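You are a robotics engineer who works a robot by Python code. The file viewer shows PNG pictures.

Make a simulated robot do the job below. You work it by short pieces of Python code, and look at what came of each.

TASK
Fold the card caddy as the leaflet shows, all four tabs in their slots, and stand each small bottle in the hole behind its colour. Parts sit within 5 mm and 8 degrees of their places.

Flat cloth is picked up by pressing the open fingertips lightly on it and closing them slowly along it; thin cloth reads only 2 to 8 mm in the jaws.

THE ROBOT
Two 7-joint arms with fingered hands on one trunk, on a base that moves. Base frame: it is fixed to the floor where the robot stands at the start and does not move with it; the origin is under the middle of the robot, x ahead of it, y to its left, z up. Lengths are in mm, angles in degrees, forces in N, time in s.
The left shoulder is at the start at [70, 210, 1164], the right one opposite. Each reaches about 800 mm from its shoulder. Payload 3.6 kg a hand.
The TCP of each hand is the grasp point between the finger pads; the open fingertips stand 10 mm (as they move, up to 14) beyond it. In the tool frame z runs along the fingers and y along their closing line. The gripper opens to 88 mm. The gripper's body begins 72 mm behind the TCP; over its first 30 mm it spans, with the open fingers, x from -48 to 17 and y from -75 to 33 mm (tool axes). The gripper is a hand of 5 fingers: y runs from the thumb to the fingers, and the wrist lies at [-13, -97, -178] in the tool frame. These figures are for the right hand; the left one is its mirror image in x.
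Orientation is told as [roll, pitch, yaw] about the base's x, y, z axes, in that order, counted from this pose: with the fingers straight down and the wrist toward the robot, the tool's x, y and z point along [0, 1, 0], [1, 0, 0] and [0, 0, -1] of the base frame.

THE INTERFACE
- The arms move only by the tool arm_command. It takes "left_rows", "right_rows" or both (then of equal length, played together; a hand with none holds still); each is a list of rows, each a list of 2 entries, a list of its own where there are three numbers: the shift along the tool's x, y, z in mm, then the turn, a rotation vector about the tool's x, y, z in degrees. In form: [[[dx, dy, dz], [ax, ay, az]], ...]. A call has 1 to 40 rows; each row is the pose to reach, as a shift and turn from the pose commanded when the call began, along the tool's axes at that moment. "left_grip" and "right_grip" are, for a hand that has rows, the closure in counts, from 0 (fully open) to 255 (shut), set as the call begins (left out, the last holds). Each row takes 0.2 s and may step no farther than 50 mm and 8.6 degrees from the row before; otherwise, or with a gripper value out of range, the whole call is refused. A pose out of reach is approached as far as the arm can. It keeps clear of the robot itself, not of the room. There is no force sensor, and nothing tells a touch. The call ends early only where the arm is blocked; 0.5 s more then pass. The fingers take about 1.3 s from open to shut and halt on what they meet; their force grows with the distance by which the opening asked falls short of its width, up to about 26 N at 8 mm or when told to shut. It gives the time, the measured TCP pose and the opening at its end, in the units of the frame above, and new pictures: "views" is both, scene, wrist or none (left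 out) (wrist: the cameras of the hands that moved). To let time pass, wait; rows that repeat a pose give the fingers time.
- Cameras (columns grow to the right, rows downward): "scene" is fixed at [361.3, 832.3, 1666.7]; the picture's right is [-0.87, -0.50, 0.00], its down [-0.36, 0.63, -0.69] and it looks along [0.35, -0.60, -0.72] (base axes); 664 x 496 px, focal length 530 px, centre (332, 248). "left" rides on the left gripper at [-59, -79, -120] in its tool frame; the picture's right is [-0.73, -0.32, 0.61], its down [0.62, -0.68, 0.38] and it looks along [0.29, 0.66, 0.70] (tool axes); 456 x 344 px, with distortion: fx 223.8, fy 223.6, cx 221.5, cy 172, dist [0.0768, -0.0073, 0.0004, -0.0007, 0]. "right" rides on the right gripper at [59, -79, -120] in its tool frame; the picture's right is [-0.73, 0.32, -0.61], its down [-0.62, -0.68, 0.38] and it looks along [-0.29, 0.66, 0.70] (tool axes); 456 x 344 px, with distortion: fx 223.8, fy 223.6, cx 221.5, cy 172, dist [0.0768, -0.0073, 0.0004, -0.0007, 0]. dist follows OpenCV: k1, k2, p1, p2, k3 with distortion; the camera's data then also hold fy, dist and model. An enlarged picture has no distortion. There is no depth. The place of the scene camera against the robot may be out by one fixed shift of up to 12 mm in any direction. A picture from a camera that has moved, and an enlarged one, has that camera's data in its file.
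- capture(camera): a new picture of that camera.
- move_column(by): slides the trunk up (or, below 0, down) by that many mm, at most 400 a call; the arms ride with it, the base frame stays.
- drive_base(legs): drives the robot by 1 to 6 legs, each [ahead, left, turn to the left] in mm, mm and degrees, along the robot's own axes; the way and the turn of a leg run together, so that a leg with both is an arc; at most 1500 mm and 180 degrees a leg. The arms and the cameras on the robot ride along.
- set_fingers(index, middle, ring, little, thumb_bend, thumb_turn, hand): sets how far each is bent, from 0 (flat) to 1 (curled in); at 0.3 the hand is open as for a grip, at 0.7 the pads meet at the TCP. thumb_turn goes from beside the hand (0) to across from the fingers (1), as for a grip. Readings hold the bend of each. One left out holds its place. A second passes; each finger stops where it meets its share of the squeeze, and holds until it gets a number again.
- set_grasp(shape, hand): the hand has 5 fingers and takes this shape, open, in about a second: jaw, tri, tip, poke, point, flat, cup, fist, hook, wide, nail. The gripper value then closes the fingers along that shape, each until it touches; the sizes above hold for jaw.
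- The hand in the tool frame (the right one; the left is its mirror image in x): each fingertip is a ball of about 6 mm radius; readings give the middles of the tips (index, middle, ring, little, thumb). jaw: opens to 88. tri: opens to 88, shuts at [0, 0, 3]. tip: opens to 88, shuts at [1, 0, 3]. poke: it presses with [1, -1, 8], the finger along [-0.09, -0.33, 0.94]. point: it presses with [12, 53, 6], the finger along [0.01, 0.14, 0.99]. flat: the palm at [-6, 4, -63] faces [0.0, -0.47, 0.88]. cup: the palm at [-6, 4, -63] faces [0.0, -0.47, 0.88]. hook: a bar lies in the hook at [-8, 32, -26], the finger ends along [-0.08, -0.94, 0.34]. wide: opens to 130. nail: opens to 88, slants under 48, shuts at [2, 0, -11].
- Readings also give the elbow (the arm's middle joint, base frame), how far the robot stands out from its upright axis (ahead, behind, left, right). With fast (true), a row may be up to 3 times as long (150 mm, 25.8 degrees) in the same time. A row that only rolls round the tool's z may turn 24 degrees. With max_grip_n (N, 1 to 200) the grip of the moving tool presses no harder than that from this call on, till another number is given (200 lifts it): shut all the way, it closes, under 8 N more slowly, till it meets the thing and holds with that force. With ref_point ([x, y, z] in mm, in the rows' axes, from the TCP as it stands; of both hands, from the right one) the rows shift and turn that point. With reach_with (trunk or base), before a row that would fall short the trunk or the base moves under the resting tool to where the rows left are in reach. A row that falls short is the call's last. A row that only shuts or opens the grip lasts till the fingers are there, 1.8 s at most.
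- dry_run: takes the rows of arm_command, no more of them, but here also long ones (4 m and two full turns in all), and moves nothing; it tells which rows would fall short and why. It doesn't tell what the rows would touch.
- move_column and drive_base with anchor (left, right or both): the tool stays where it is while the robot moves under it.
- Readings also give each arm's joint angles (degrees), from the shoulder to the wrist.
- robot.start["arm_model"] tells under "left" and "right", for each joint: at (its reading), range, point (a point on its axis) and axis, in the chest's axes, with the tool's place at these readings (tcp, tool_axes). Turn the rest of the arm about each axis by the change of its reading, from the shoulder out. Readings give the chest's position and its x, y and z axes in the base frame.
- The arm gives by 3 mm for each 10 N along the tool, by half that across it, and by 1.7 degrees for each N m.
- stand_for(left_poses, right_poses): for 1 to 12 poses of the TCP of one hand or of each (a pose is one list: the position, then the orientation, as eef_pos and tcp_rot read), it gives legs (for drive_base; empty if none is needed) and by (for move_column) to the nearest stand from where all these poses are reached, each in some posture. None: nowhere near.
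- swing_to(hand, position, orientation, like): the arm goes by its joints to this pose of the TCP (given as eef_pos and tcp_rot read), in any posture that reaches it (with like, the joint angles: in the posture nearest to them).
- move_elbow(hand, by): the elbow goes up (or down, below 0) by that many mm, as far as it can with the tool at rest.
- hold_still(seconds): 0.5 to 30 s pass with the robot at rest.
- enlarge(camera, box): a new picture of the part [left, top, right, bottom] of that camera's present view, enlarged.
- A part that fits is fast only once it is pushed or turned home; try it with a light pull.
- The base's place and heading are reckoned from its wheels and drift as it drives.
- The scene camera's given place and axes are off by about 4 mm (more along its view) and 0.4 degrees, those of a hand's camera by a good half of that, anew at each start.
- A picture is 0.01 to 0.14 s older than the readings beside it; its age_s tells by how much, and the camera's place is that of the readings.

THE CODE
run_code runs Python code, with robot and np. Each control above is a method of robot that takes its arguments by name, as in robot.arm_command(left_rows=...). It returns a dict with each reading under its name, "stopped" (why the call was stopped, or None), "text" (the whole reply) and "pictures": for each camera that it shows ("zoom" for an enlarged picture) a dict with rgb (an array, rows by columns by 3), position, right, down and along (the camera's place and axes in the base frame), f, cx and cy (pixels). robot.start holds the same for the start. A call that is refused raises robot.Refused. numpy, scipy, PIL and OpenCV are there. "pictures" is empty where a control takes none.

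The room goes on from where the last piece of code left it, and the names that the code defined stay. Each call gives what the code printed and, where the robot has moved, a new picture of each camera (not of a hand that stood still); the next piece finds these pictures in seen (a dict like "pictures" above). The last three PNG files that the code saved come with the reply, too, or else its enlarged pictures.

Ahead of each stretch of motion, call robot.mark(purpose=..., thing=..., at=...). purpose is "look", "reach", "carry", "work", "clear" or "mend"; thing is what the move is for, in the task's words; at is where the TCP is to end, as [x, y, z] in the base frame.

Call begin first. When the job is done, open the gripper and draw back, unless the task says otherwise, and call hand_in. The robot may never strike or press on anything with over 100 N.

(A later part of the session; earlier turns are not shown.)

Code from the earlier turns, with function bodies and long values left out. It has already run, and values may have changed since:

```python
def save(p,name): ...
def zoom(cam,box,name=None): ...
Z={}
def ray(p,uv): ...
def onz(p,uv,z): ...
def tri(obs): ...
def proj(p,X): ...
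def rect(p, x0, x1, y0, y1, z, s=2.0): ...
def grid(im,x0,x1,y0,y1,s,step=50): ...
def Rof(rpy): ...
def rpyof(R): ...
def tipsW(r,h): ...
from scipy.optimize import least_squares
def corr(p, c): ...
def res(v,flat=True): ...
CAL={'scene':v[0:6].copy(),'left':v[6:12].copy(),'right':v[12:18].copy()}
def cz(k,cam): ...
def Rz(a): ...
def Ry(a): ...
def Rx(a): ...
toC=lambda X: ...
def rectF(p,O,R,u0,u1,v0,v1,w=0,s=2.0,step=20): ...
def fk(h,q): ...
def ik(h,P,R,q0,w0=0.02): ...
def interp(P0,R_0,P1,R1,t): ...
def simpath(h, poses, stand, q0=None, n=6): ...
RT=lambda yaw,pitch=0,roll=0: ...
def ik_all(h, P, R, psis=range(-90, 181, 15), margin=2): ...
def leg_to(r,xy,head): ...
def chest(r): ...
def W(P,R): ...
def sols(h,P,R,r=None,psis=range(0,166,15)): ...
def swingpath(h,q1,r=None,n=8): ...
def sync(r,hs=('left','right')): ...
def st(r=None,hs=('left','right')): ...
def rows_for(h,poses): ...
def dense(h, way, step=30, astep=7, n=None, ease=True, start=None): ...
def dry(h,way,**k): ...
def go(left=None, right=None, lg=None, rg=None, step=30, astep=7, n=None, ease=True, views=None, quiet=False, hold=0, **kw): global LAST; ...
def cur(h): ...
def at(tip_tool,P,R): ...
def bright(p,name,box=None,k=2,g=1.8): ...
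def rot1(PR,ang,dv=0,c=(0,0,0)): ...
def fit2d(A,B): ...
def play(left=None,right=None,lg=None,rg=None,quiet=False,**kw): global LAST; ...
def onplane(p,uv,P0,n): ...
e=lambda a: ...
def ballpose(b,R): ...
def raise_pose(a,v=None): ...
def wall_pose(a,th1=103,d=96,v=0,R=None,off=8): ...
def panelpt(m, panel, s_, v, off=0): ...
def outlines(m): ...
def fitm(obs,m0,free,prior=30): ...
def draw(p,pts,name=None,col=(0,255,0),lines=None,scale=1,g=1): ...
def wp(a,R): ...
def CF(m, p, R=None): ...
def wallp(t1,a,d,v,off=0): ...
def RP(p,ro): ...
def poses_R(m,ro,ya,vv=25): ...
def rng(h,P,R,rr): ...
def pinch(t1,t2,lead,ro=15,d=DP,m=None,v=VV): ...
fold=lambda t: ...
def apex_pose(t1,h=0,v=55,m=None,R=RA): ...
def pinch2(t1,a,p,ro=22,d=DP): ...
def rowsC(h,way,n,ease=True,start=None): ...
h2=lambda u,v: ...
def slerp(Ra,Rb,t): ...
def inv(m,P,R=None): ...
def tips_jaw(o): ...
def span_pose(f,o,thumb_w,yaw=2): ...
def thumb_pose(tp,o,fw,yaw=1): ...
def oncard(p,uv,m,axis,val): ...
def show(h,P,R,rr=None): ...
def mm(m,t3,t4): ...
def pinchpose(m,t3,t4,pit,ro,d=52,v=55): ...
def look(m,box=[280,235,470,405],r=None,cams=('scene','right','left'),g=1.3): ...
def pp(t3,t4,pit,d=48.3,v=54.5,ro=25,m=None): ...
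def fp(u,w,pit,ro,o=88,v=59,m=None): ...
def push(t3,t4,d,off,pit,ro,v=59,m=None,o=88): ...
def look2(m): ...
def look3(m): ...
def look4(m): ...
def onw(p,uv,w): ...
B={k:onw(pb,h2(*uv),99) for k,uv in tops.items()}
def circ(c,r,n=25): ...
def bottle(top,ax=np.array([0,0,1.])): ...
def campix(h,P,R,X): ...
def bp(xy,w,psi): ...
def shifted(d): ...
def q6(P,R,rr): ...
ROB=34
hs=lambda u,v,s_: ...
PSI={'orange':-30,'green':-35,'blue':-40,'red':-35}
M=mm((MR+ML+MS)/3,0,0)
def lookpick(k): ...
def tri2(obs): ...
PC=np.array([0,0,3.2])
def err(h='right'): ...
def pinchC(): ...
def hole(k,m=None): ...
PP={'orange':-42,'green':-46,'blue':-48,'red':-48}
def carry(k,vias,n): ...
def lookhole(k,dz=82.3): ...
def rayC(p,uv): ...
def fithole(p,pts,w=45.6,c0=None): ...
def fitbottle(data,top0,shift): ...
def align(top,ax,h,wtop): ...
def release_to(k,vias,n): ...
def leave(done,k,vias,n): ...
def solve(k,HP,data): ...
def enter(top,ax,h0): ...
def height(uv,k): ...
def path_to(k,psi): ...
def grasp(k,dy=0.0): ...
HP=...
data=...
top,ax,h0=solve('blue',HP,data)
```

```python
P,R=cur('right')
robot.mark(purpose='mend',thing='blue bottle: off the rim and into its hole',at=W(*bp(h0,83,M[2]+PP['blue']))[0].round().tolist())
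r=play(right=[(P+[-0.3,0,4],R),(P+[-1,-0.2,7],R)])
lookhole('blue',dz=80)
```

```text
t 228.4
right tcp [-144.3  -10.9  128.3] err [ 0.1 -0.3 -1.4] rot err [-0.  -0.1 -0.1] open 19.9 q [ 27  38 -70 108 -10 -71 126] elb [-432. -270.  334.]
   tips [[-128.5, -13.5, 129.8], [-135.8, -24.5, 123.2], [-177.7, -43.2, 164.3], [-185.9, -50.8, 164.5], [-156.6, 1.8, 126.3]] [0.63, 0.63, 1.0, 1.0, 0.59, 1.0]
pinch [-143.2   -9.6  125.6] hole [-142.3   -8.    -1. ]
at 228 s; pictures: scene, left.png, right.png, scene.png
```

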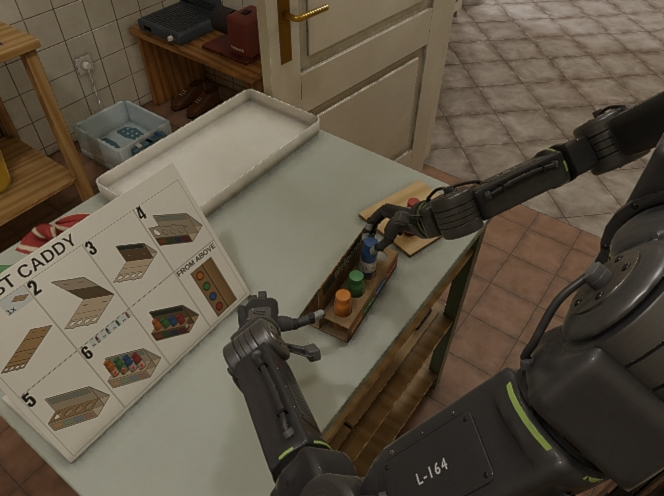

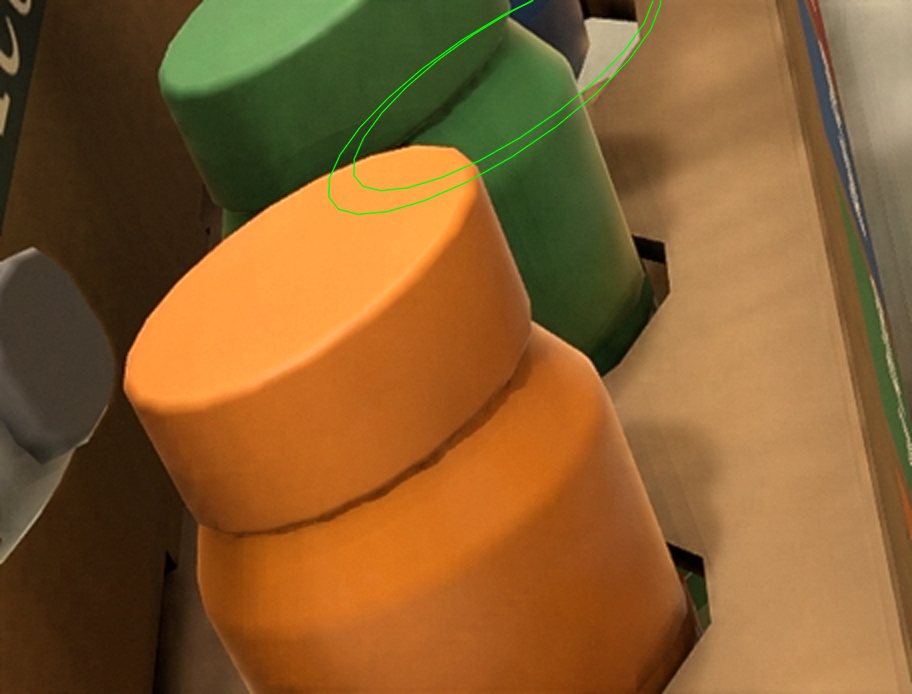

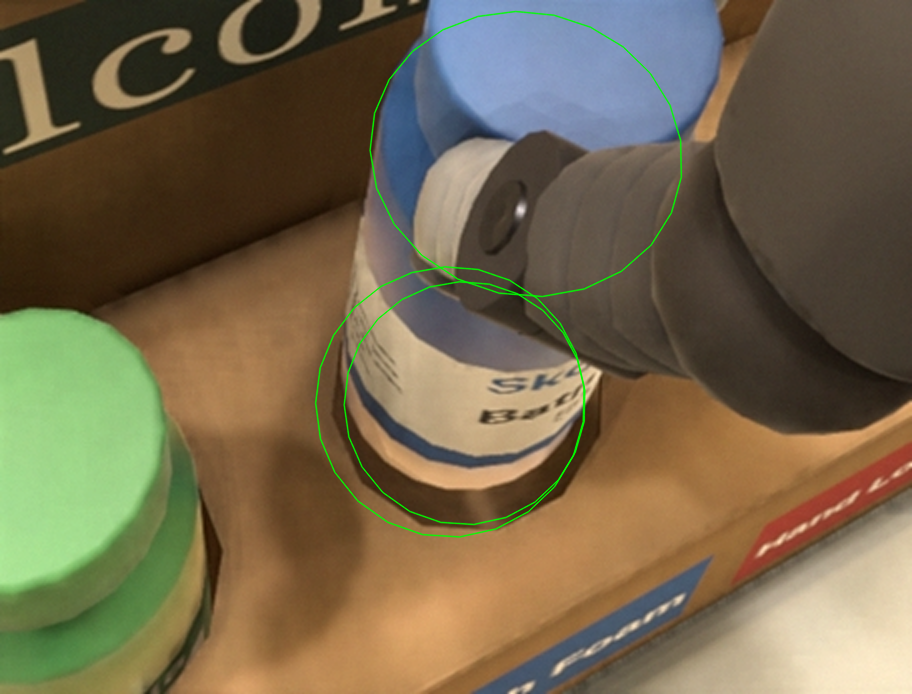

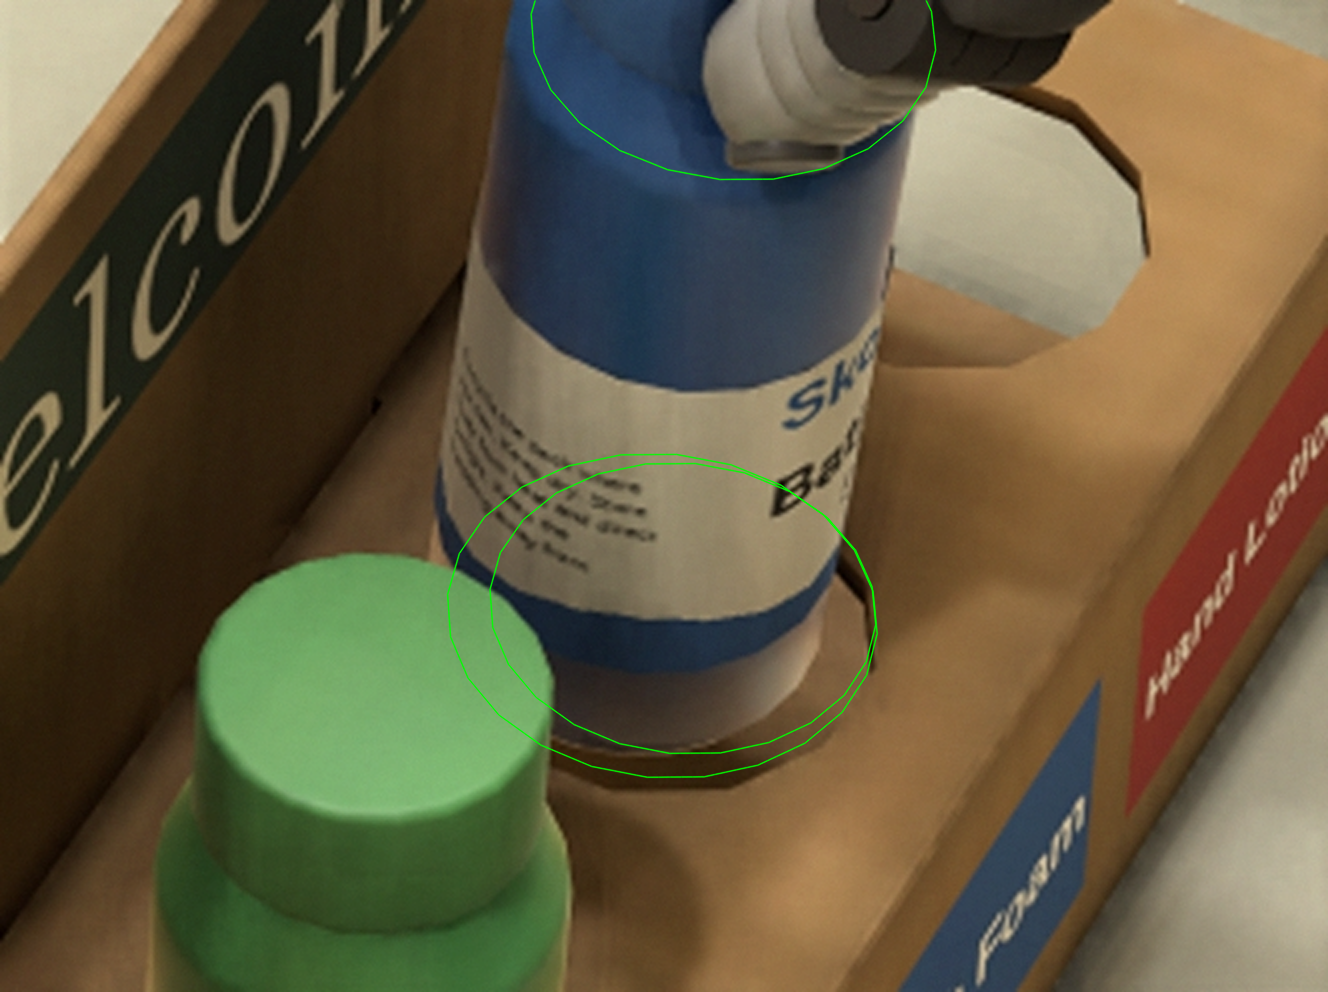

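```python
top2=top+[0,0,0.6]
rows=[align(top2,ax,h0+[0.1,-0.1,0],90+w_) for w_ in (47.5,47,45,42,39)]
r=play(right=rows)
lookhole('blue',dz=80)
```

```text
t 229.8
right tcp [-140.7   -9.5  129. ] err [2.  1.5 6.7] rot err [ 0.  -0.4  0. ] open 20.2 q [ 28  38 -70 107  -5 -71 125] elb [-422. -270.  337.]
   tips [[-124.4, -12.1, 129.6], [-132.4, -23.2, 123.5], [-172.2, -41.9, 166.6], [-180.4, -49.6, 167.2], [-153.1, 3.1, 127.6]] [0.64, 0.63, 1.0, 1.0, 0.59, 1.0]
pinch [-139.7   -8.3  126.2] hole [-142.3   -8.    -1. ]
at 230 s; pictures: scene, left.png, right.png, scene.png
```

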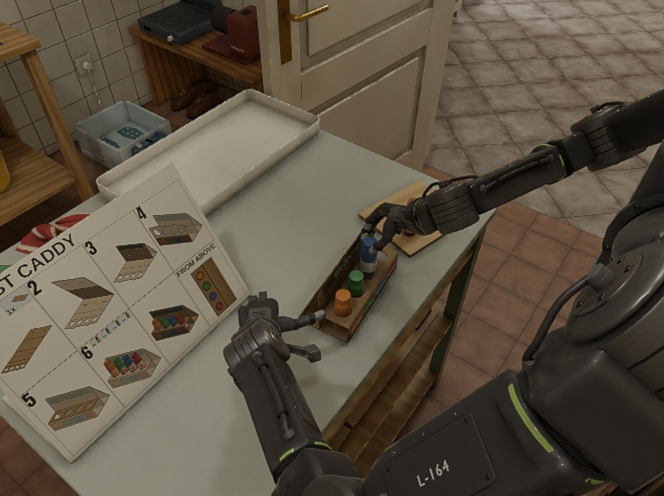

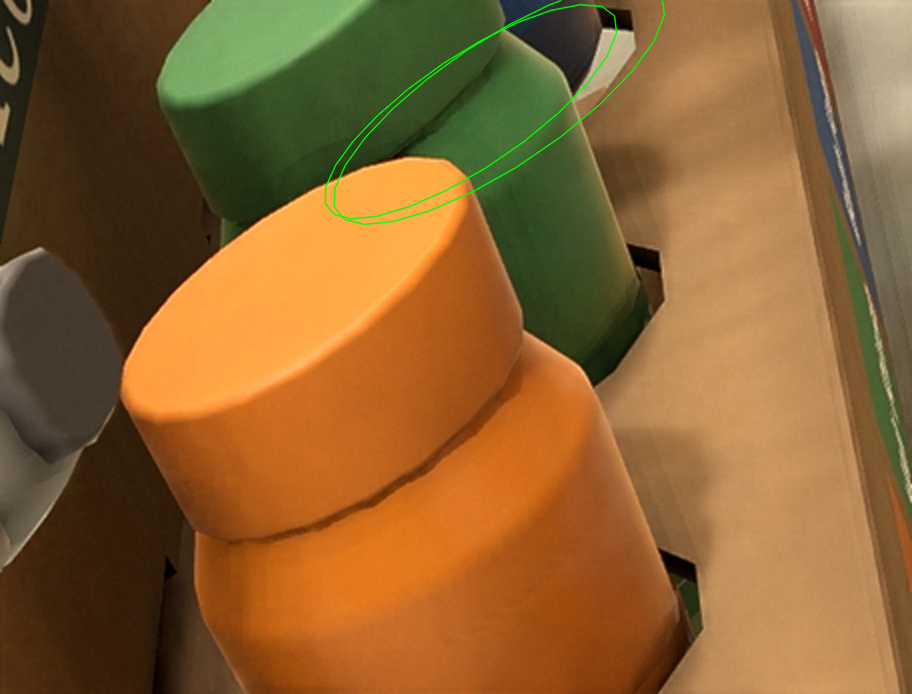

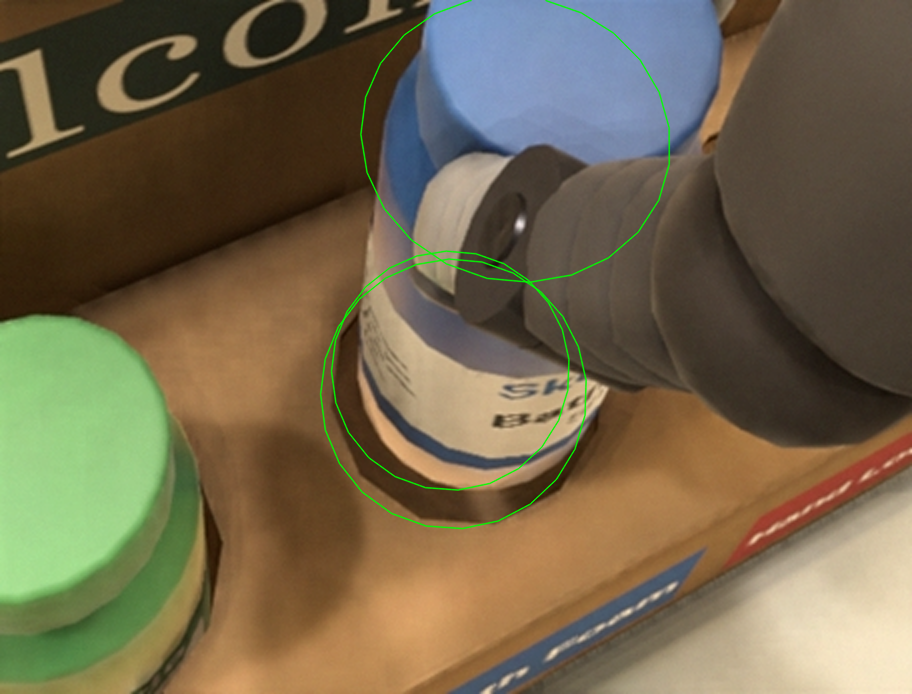

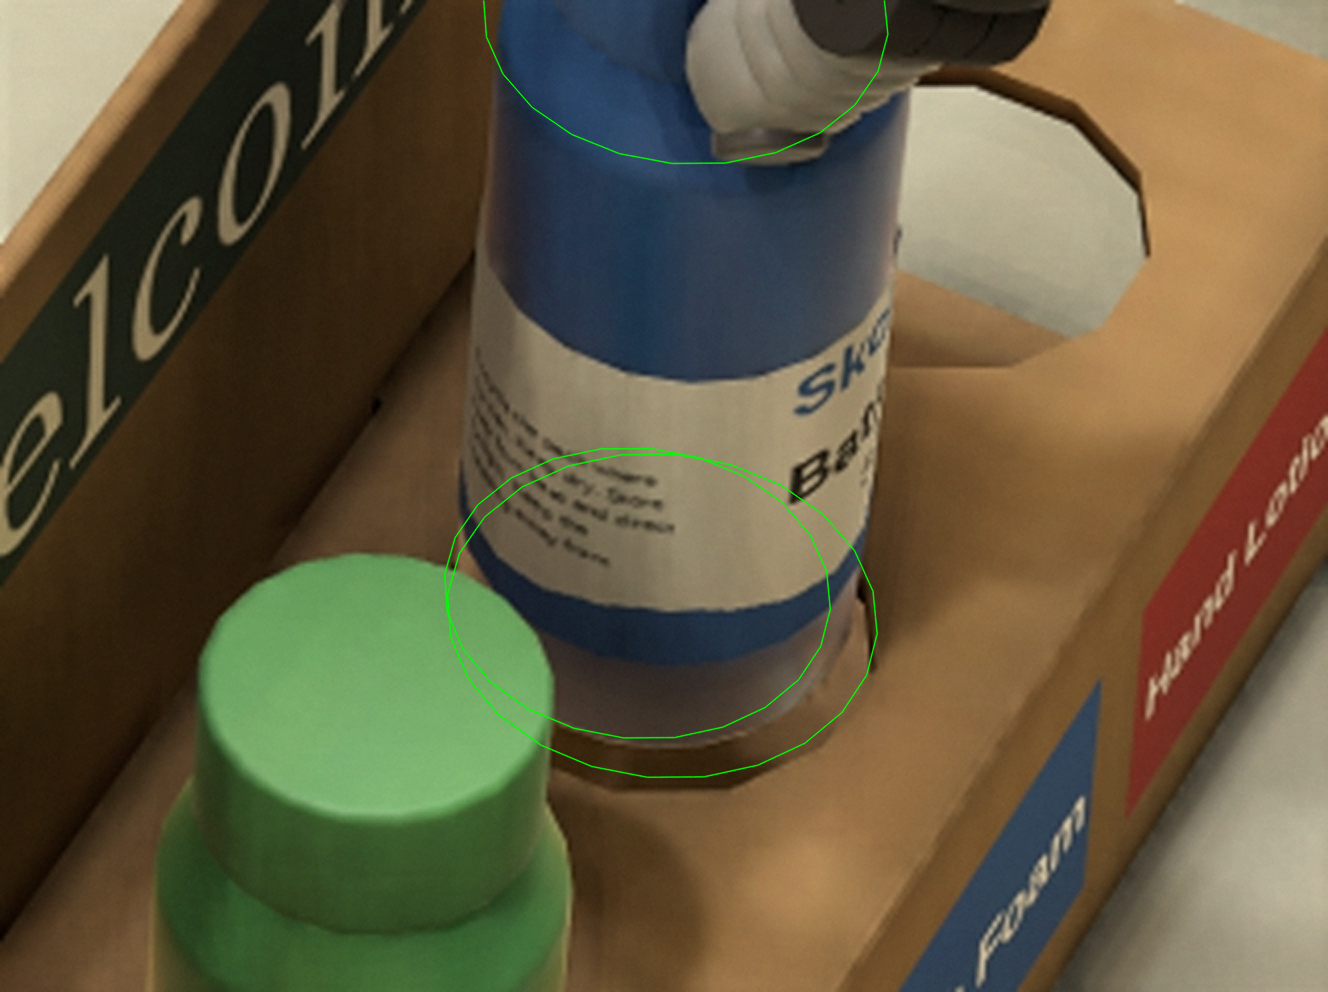

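```python
HP={'right':[(596,425),(560,490),(496,523),(424,520),(360,472),(332,400),(340,340)],'scene':[(860,585),(868,600),(876,668),(822,748),(728,790),(615,790),(555,765)]}
data={'right':{'side':[(384,125),(368,250),(358,350),(602,400),(592,422)],'bot':[(360,395),(385,448),(430,482),(490,490),(545,468),(580,435)],'top':[(424,40),(438,85),(480,128),(610,156),(682,128),(716,72)]},
'scene':{'side':[(497,40),(478,240),(463,440),(455,560),(911,120),(895,300),(872,500),(852,620)],'bot':[(570,728),(640,747),(720,742),(785,712),(830,668)]}}
top,ax,h0=solve('blue',HP,data)
for cam in data:
    X=np.array([onw(cz(cam+'h',cam),h2(*uv),46.6) for uv in data[cam]['bot']])
    c=least_squares(lambda c:np.linalg.norm(X[:,:2]-c,axis=1)-15.2,h0[:2]).x
    print(cam,'bottom on rim level minus hole',np.round(c-fithole(cz(cam+'h',cam),HP[cam],c0=h0)[0][:2],1))
Z['l2']=zoom('left',[340,0,400,45]);draw(cz('l2','left'),[],'l2.png',scale=2,g=2)
Z['r2']=zoom('right',[180,235,232,285]);draw(cz('r2','right'),[],'r2.png',scale=2,g=2.2)
Z['c']=zoom('scene',[357,260,379,283]);draw(cz('c','scene'),[],'c.png',scale=1.5,g=2.6)
```

```text
right [-0.3 -1.6  1. ] 0.32
scene [-0.9  1.5  1. ] 0.43
top [-141.3   -8.2  136. ] bottom [-141.    -9.7   46. ] tilt [-0.2  0.9] res 0.72
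hole [-142.3   -8.    -1. ] err [2.  1.5 6.7]
right bottom on rim level minus hole [ 1.3 -1.7]
scene bottom on rim level minus hole [ 1.5 -1.3]
at 230 s; pictures: l2.png, r2.png, c.png
```

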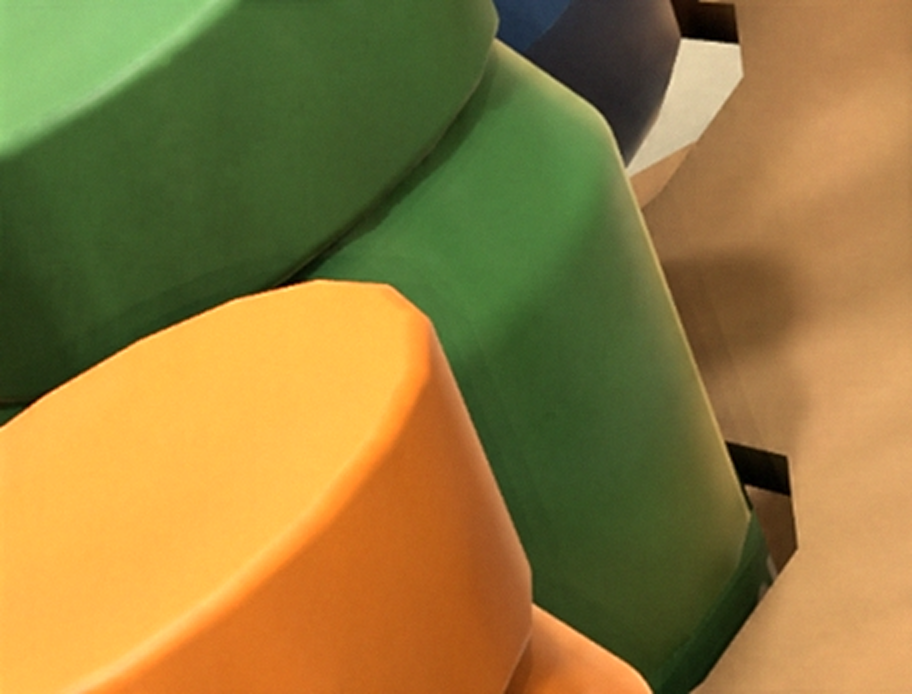

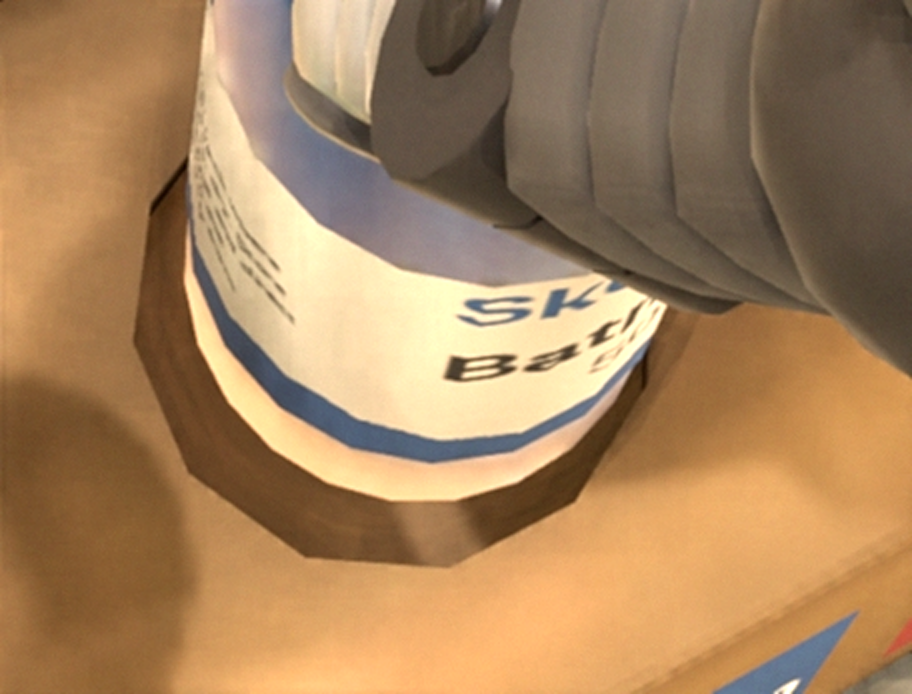

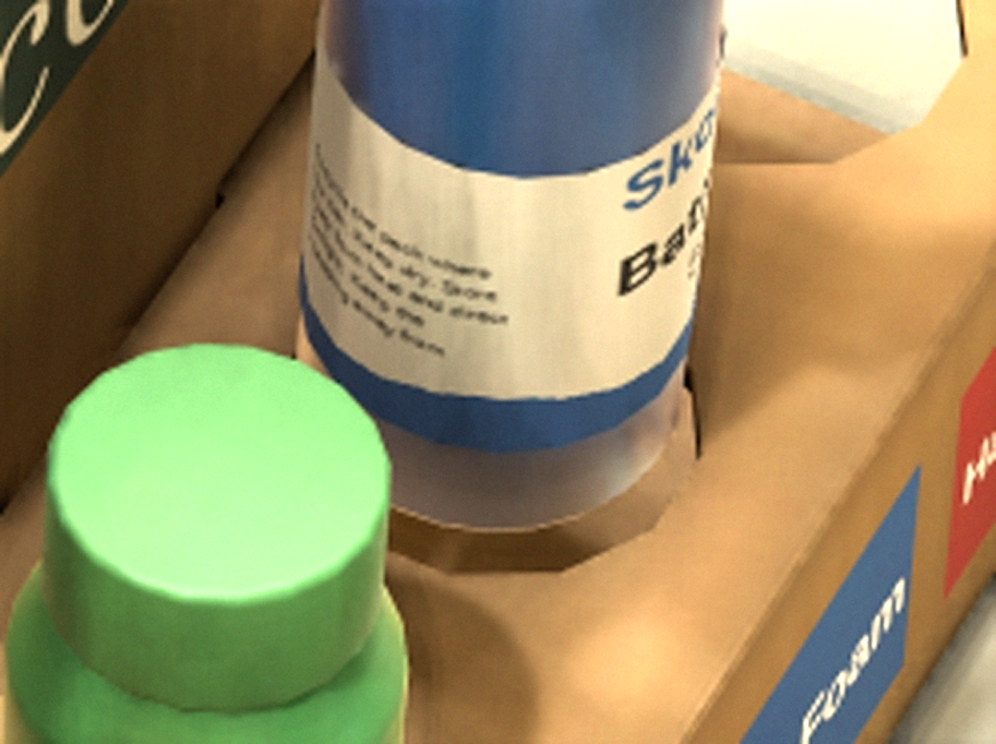

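```python
P,R=cur('right')
r=play(right=[(P+[0,0,5],R),(P+[-0.5,0.6,7.6],R),(P+[-1.4,1.6,7.6],R)])
def look5(k):
    X=W(hole(k)+[0,0,50],np.eye(3))[0]
    for cam,hw in (('right',27),('scene',12)):
        p=robot.capture(camera=cam)['pictures'][cam];uv=proj(corr(p,CAL[cam]),X)[0]
        Z[cam+'h']=zoom(cam,[uv[0]-1.3*hw,uv[1]-hw,uv[0]+1.3*hw,uv[1]+hw]);draw(cz(cam+'h',cam),[],cam+'.png',scale=2,g=2.3)
    print('pinch',np.round(pinchC(),1),'err',np.round(err(),1))
look5('blue')
```

```text
t 231.0
right tcp [-144.4  -10.1  130.1] err [-0.3 -0.7  0.2] rot err [-0.1  0.1 -0. ] open 20.0 q [ 28  38 -70 108  -5 -72 124] elb [-425. -271.  336.]
   tips [[-128.7, -12.7, 131.1], [-136.0, -23.4, 124.6], [-175.7, -42.4, 168.0], [-183.9, -50.0, 168.7], [-156.5, 2.9, 129.6]] [0.63, 0.62, 1.0, 1.0, 0.59, 1.0]
pinch [-143.5   -8.9  127.3] err [-0.3 -0.7  0.2]
at 231 s; pictures: scene, right.png, scene.png
```

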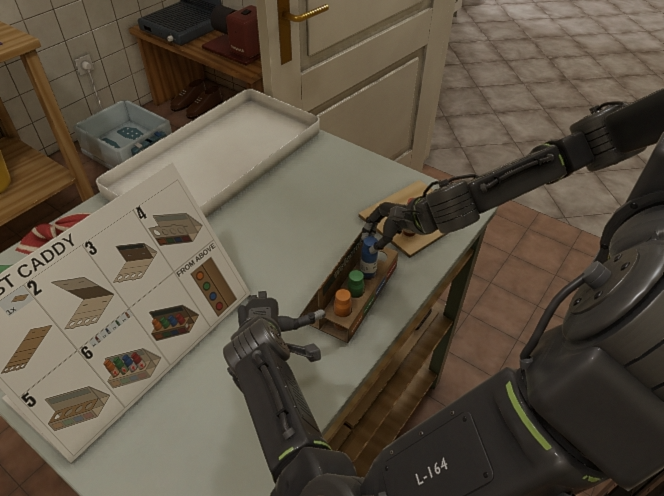

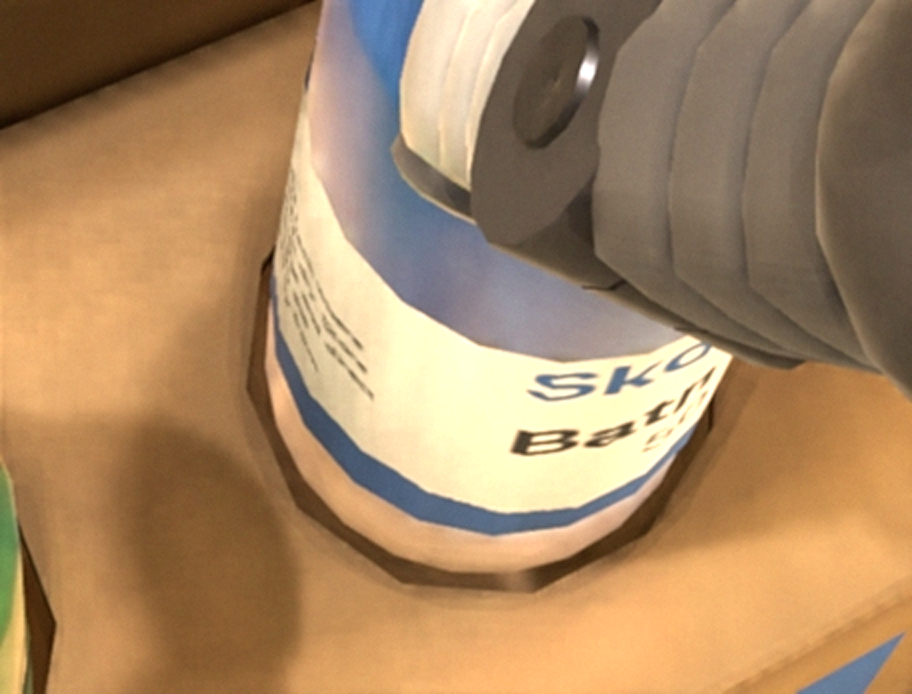

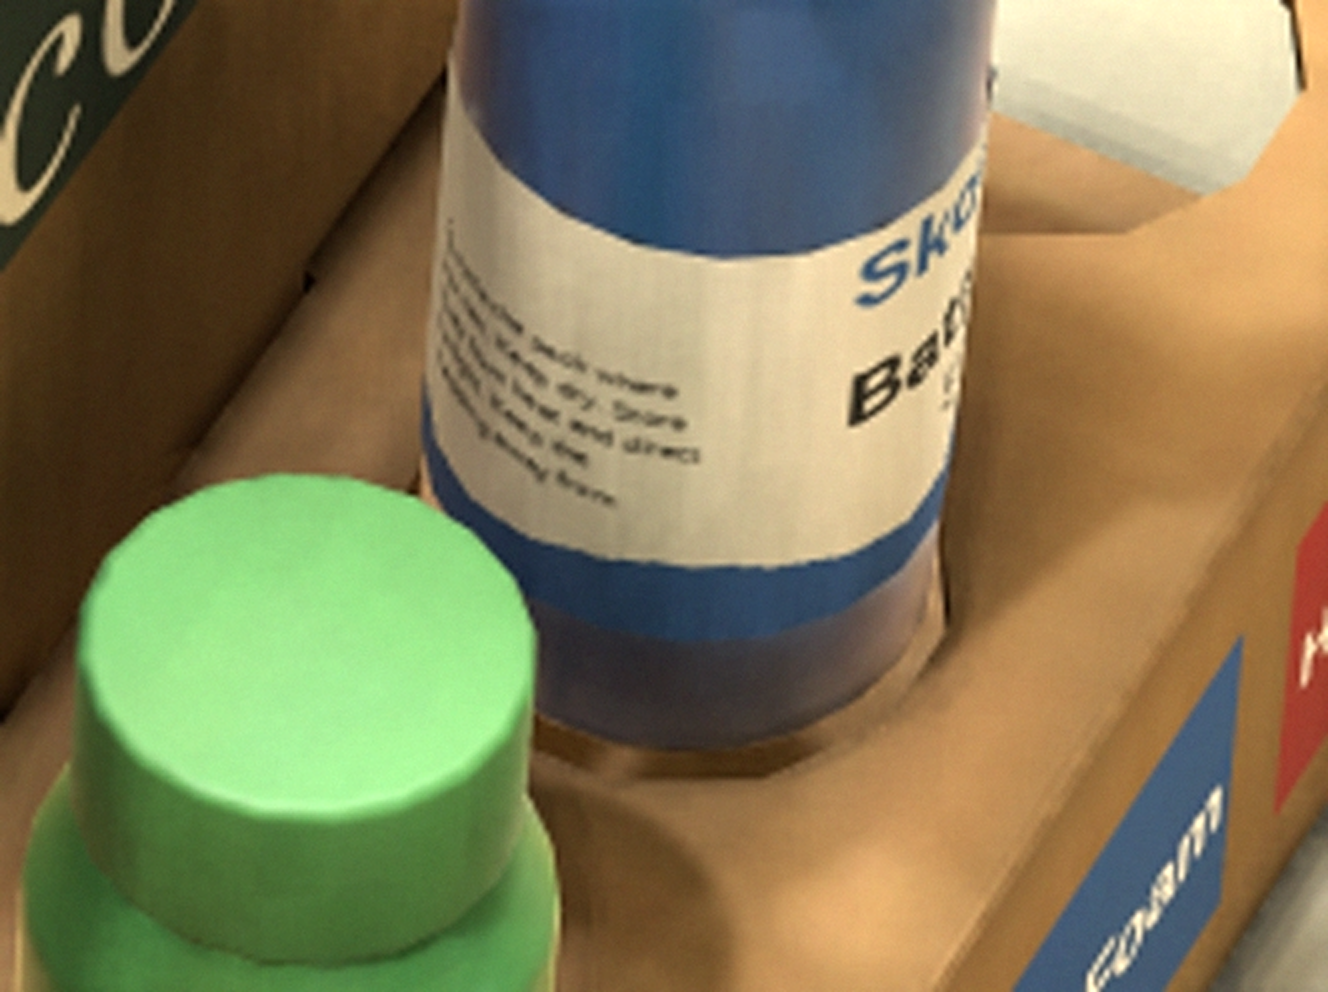

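```python
P,R=cur('right')
r=play(right=[(P+[0.2,-0.1,-d],R) for d in (1.5,3,5,7)])
print(np.round(pinchC(),1),np.round(err(),1))
if err()[2]<3:
    robot.mark(purpose='carry',thing='blue bottle',at=W(*bp(h0,81,M[2]+PP['blue']))[0].round().tolist())
    P,R=cur('right');dz=pinchC()[2]-80.2
    r=go(right=[(P+[0.3,0,-dz],R)],n=5)
    lookhole('blue',dz=80.3)
else: look5('blue')
```

```text
t 232.1
right tcp [-143.2  -10.5  125. ] err [ 0.7 -1.   2.1] rot err [ 0.  -0.1 -0. ] open 20.0 q [ 28  37 -70 107  -5 -71 125] elb [-423. -270.  337.]
   tips [[-127.5, -13.2, 126.0], [-134.8, -23.8, 119.5], [-174.6, -42.9, 162.8], [-182.7, -50.5, 163.4], [-155.2, 2.5, 124.4]] [0.63, 0.62, 1.0, 1.0, 0.59, 1.0]
[-142.2   -9.3  122.2] [ 0.7 -1.   2.1]
t 233.6 rows 5
right tcp [-143.3  -10.1   85.1] err [ 0.3 -0.6  4.2] rot err [ 0.  -0.2 -0.1] open 20.3 q [ 26  35 -71  99  -9 -65 128] elb [-428. -258.  326.]
   tips [[-127.6, -12.8, 86.2], [-135.7, -23.7, 79.8], [-174.8, -42.5, 122.8], [-183.0, -50.1, 123.4], [-155.4, 2.8, 84.5]] [0.63, 0.62, 1.0, 1.0, 0.59, 1.0]
pinch [-142.3   -8.9   82.3] hole [-142.3   -8.    -1. ]
at 234 s; pictures: scene, right, left.png, right.png, scene.png
```

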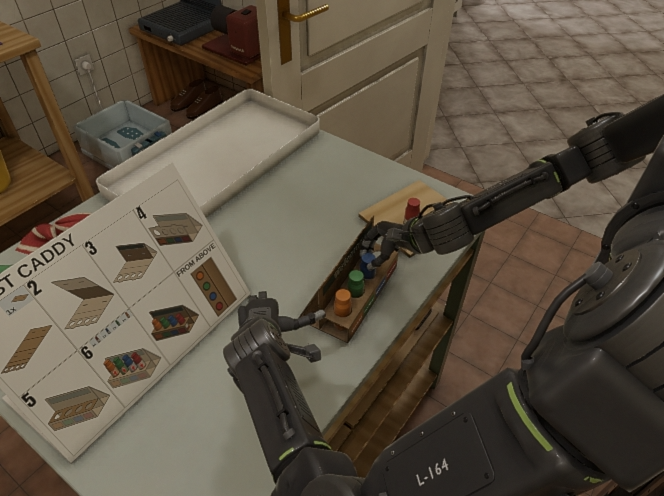

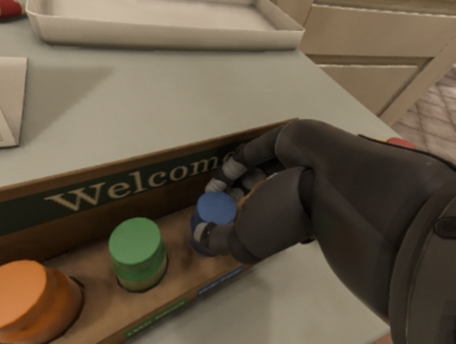

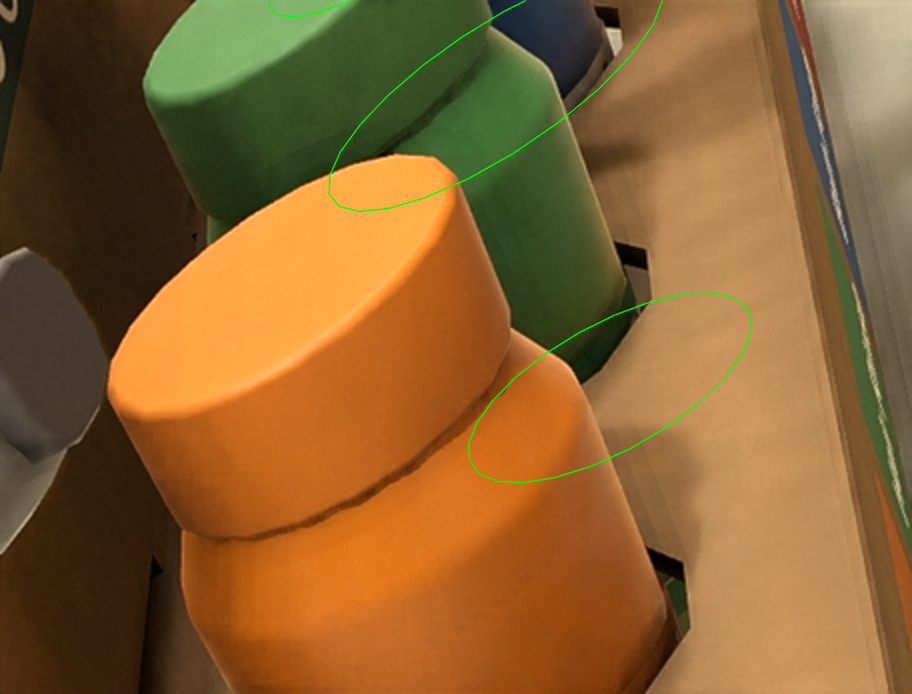

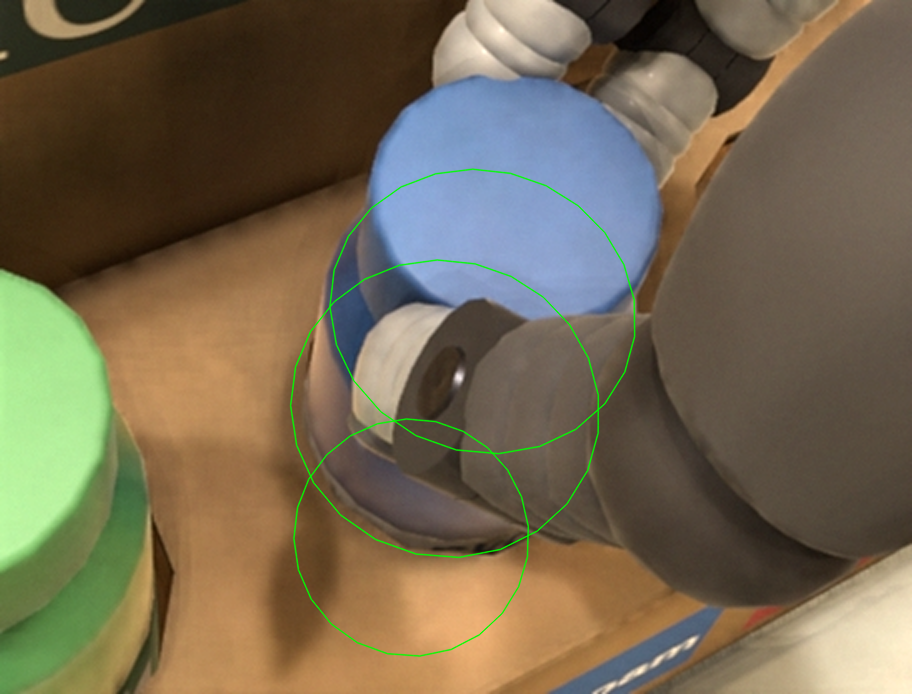

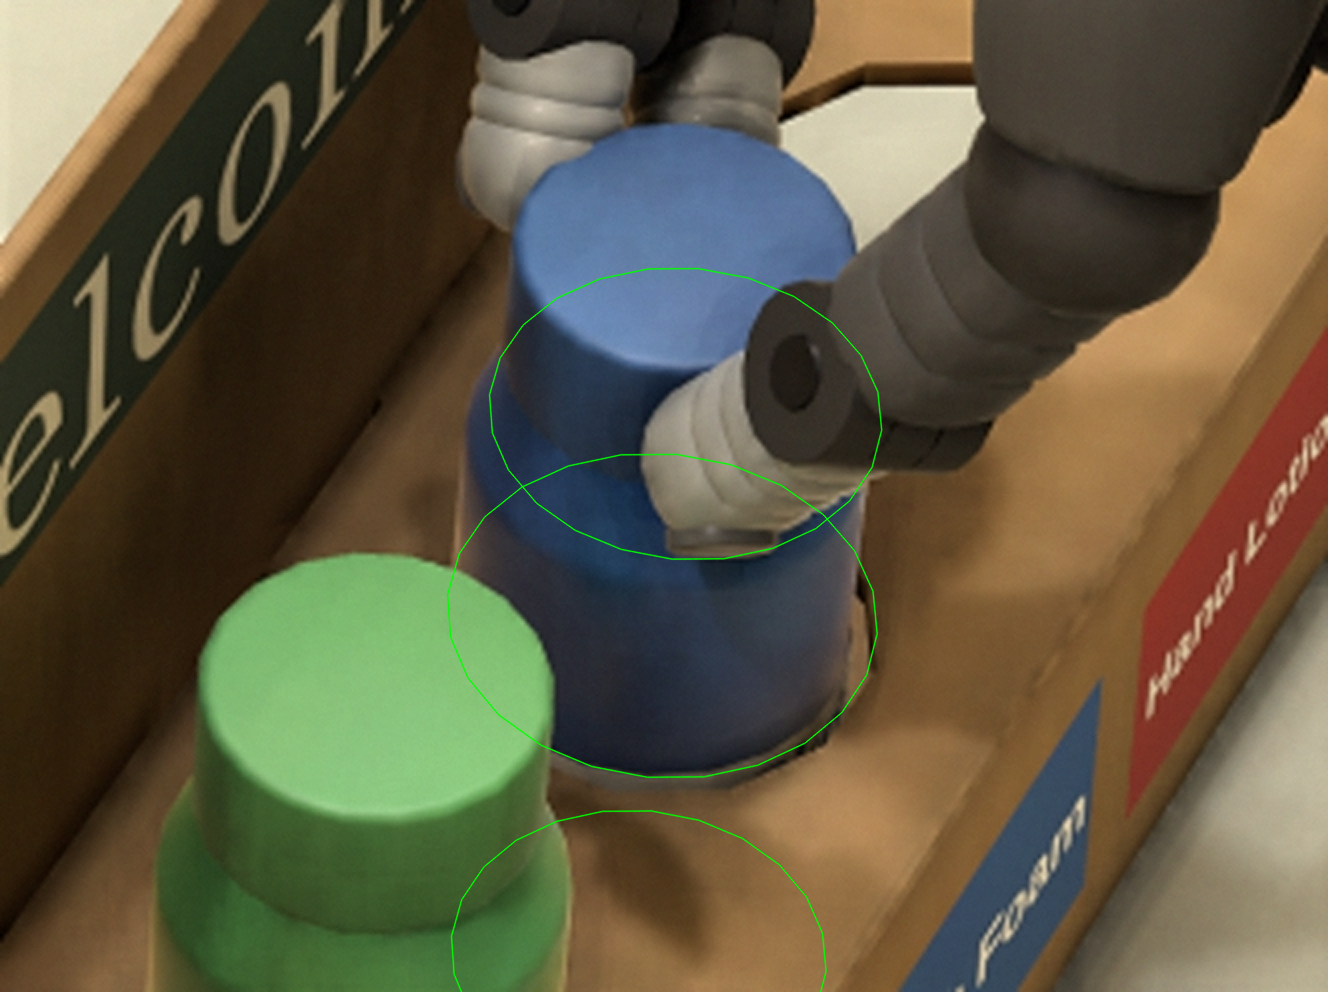

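```python
ps=cz('sceneh','scene');print(height((686,245),'blue'),height((376,685),'green'))
def release_to(k,vias,n):
    P,R=cur('right');y=R[:,1];P=P+[0,0,max(0,err()[2]-1.5)]
    rows=[(P,R),(P-1.5*y,R),(P+[0,0,5]-3*y-R[:,2]*3,R)]
    up=(P+[0,0,24]-R[:,2]*12-3*y,R)
    if k:
        g,hov=path_to(k,PSI[k]);way=[up]+[(np.array(x[:3],float),slerp(R,hov[1],x[3])) for x in vias]+[hov]
    else: way=[up]+vias
    rows+=rowsC('right',way,n,start=rows[-1])
    r=robot.dry_run(right_rows=rows_for('right',[W(*x) for x in rows]));assert r['text'].startswith('every'),r['text']
    return rows
PSI['red']=-42
r=leave('blue','red',[(-158,-55,134,0.3),(-158,-150,135,0.7)],10)
lookpick('red')
```

```text
[ 1.   0.6 91.3] [ 0.9  0.6 91.6]
t 237.7
right tcp [-148.5 -212.6  122.8] err [-1.4 -1.9  0.7] rot err [ 0.3  0.3 -0.3] open 40.5 q [ 21  66 -64 104  -6 -40 136] elb [-492. -370.  425.]
   tips [[-123.8, -223.5, 125.1], [-131.7, -232.7, 115.4], [-181.7, -241.5, 150.0], [-189.5, -248.7, 150.0], [-168.1, -192.3, 121.8]] [0.51, 0.52, 0.95, 0.96, 0.51, 1.0]
at 238 s; pictures: scene, right, r2.png, b.png
```

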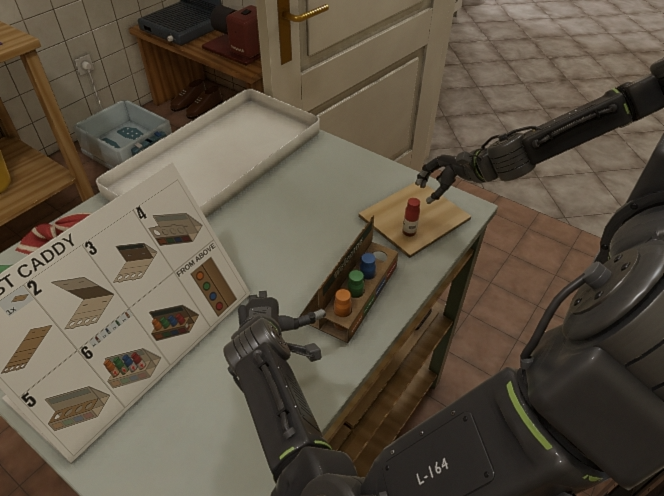

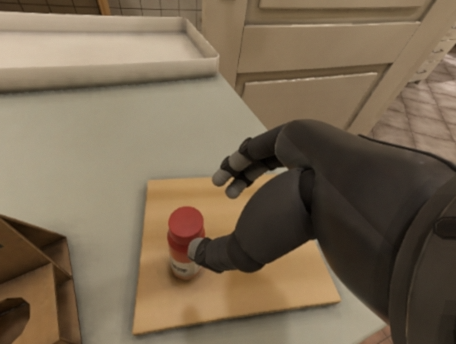

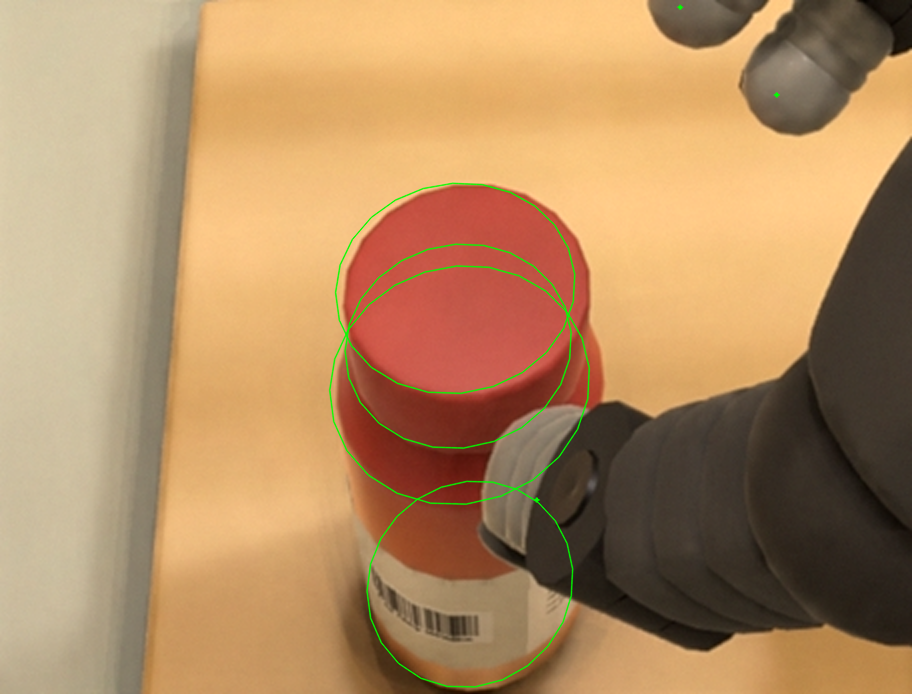

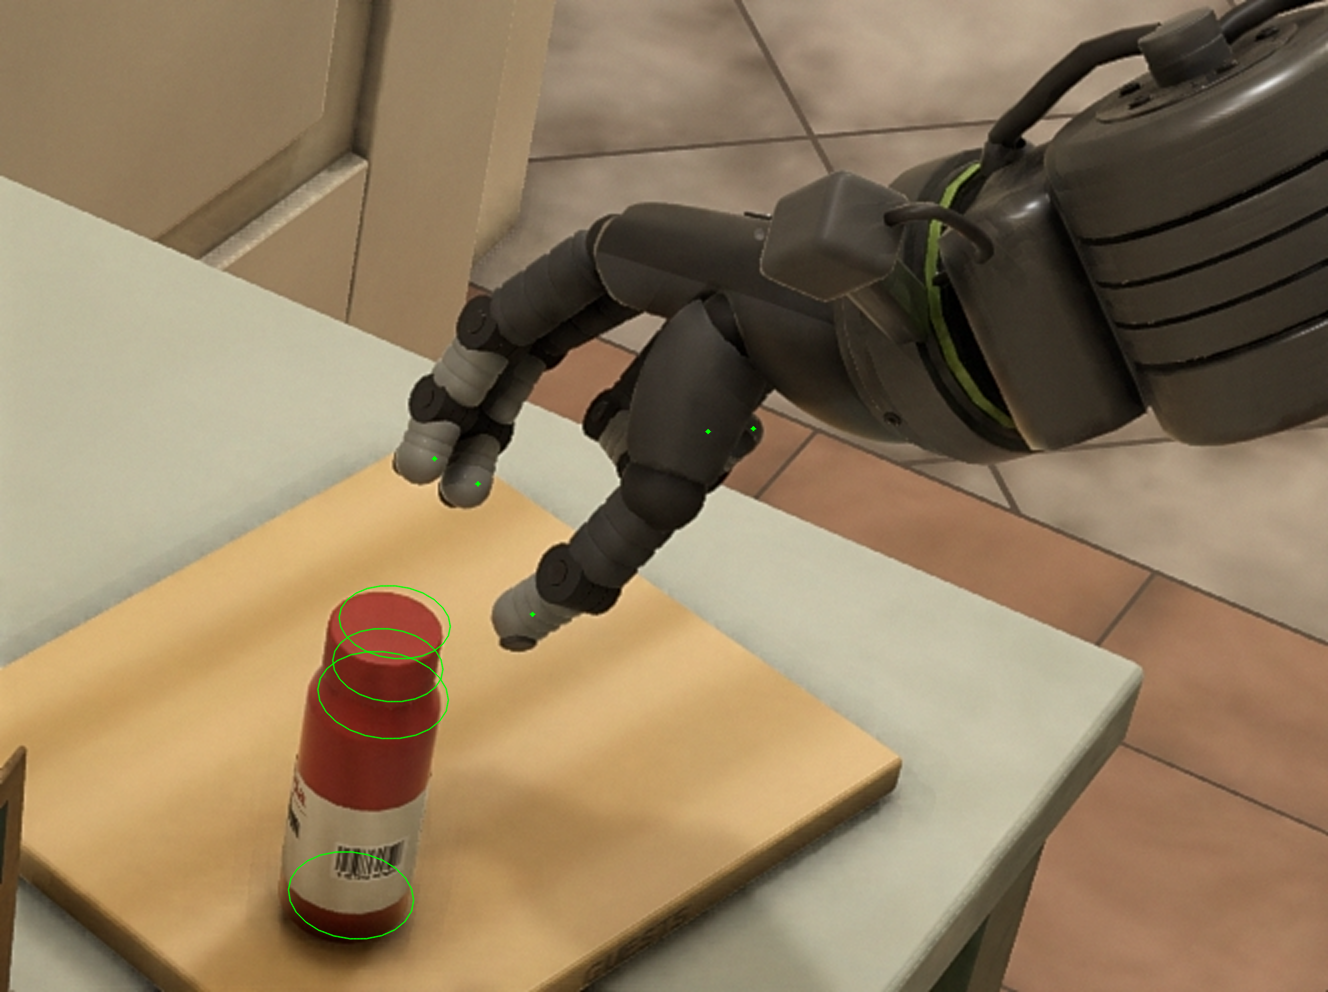

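```python
B['red']=onw(cz('r2','right'),h2(467,290),99);print(B['red'])
if grasp('red'):
    h=hole('red');p1=M[2]+PP['red']
    Rb=Rz(p1)@RP(0,ROB+3)
    way=[bp((B['red'][0],B['red'][1]+1),122,PSI['red']),bp((-138,-165),142,-42),at(PC,[-139,-95,143],Rb),at(PC,[h[0]-0.5,h[1]-0.5,133],Rb)]
    rows=rowsC('right',way,11);rows+=[rows[-1]]
    r=robot.dry_run(right_rows=rows_for('right',[W(*x) for x in rows]));assert r['text'].startswith('every'),r['text']
    robot.mark(purpose='carry',thing='red bottle',at=W(*bp(h,82,p1))[0].round().tolist())
    r=play(right=rows)
    lookhole('red',dz=81)
else: lookpick('red')
```

```text
[-134.45 -196.15   99.  ]
off [-0.6  1.8  1. ]
t 240.4
right tcp [-136.4 -196.9   94.7] err [-0.7 -1.1  0.8] rot err [ 0.1  0.4 -0.3] open 18.1 q [ 21  59 -64  98  -8 -39 136] elb [-482. -356.  397.]
   tips [[-120.5, -201.0, 95.7], [-130.0, -208.6, 87.4], [-170.8, -226.8, 124.0], [-178.6, -234.2, 123.7], [-149.0, -184.2, 92.7]] [0.62, 0.64, 0.98, 0.99, 0.6, 1.0]
[[7.0, 14.5, 3.4], [-7.7, 12.6, 3.6], [-21.3, -5.5, -49.5], [-30.4, -6.3, -55.2], [-0.4, -17.9, 2.2]] [-135.2 -195.6   92. ]
t 243.2
right tcp [-136.7  -62.3  135.6] err [ 1.  -0.8  0. ] rot err [-0.   0.1  0.1] open 17.7 q [ 24  47 -66 109 -10 -58 132] elb [-455. -310.  357.]
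   tips [[-120.7, -66.0, 137.1], [-129.2, -73.3, 128.8], [-171.6, -98.1, 166.7], [-179.3, -104.8, 164.9], [-149.6, -49.9, 133.6]] [0.62, 0.64, 1.0, 1.0, 0.59, 1.0]
pinch [-135.4  -60.9  133. ] hole [-135.9  -59.6   -1. ]
at 243 s; pictures: scene, right, left.png, right.png, scene.png
```

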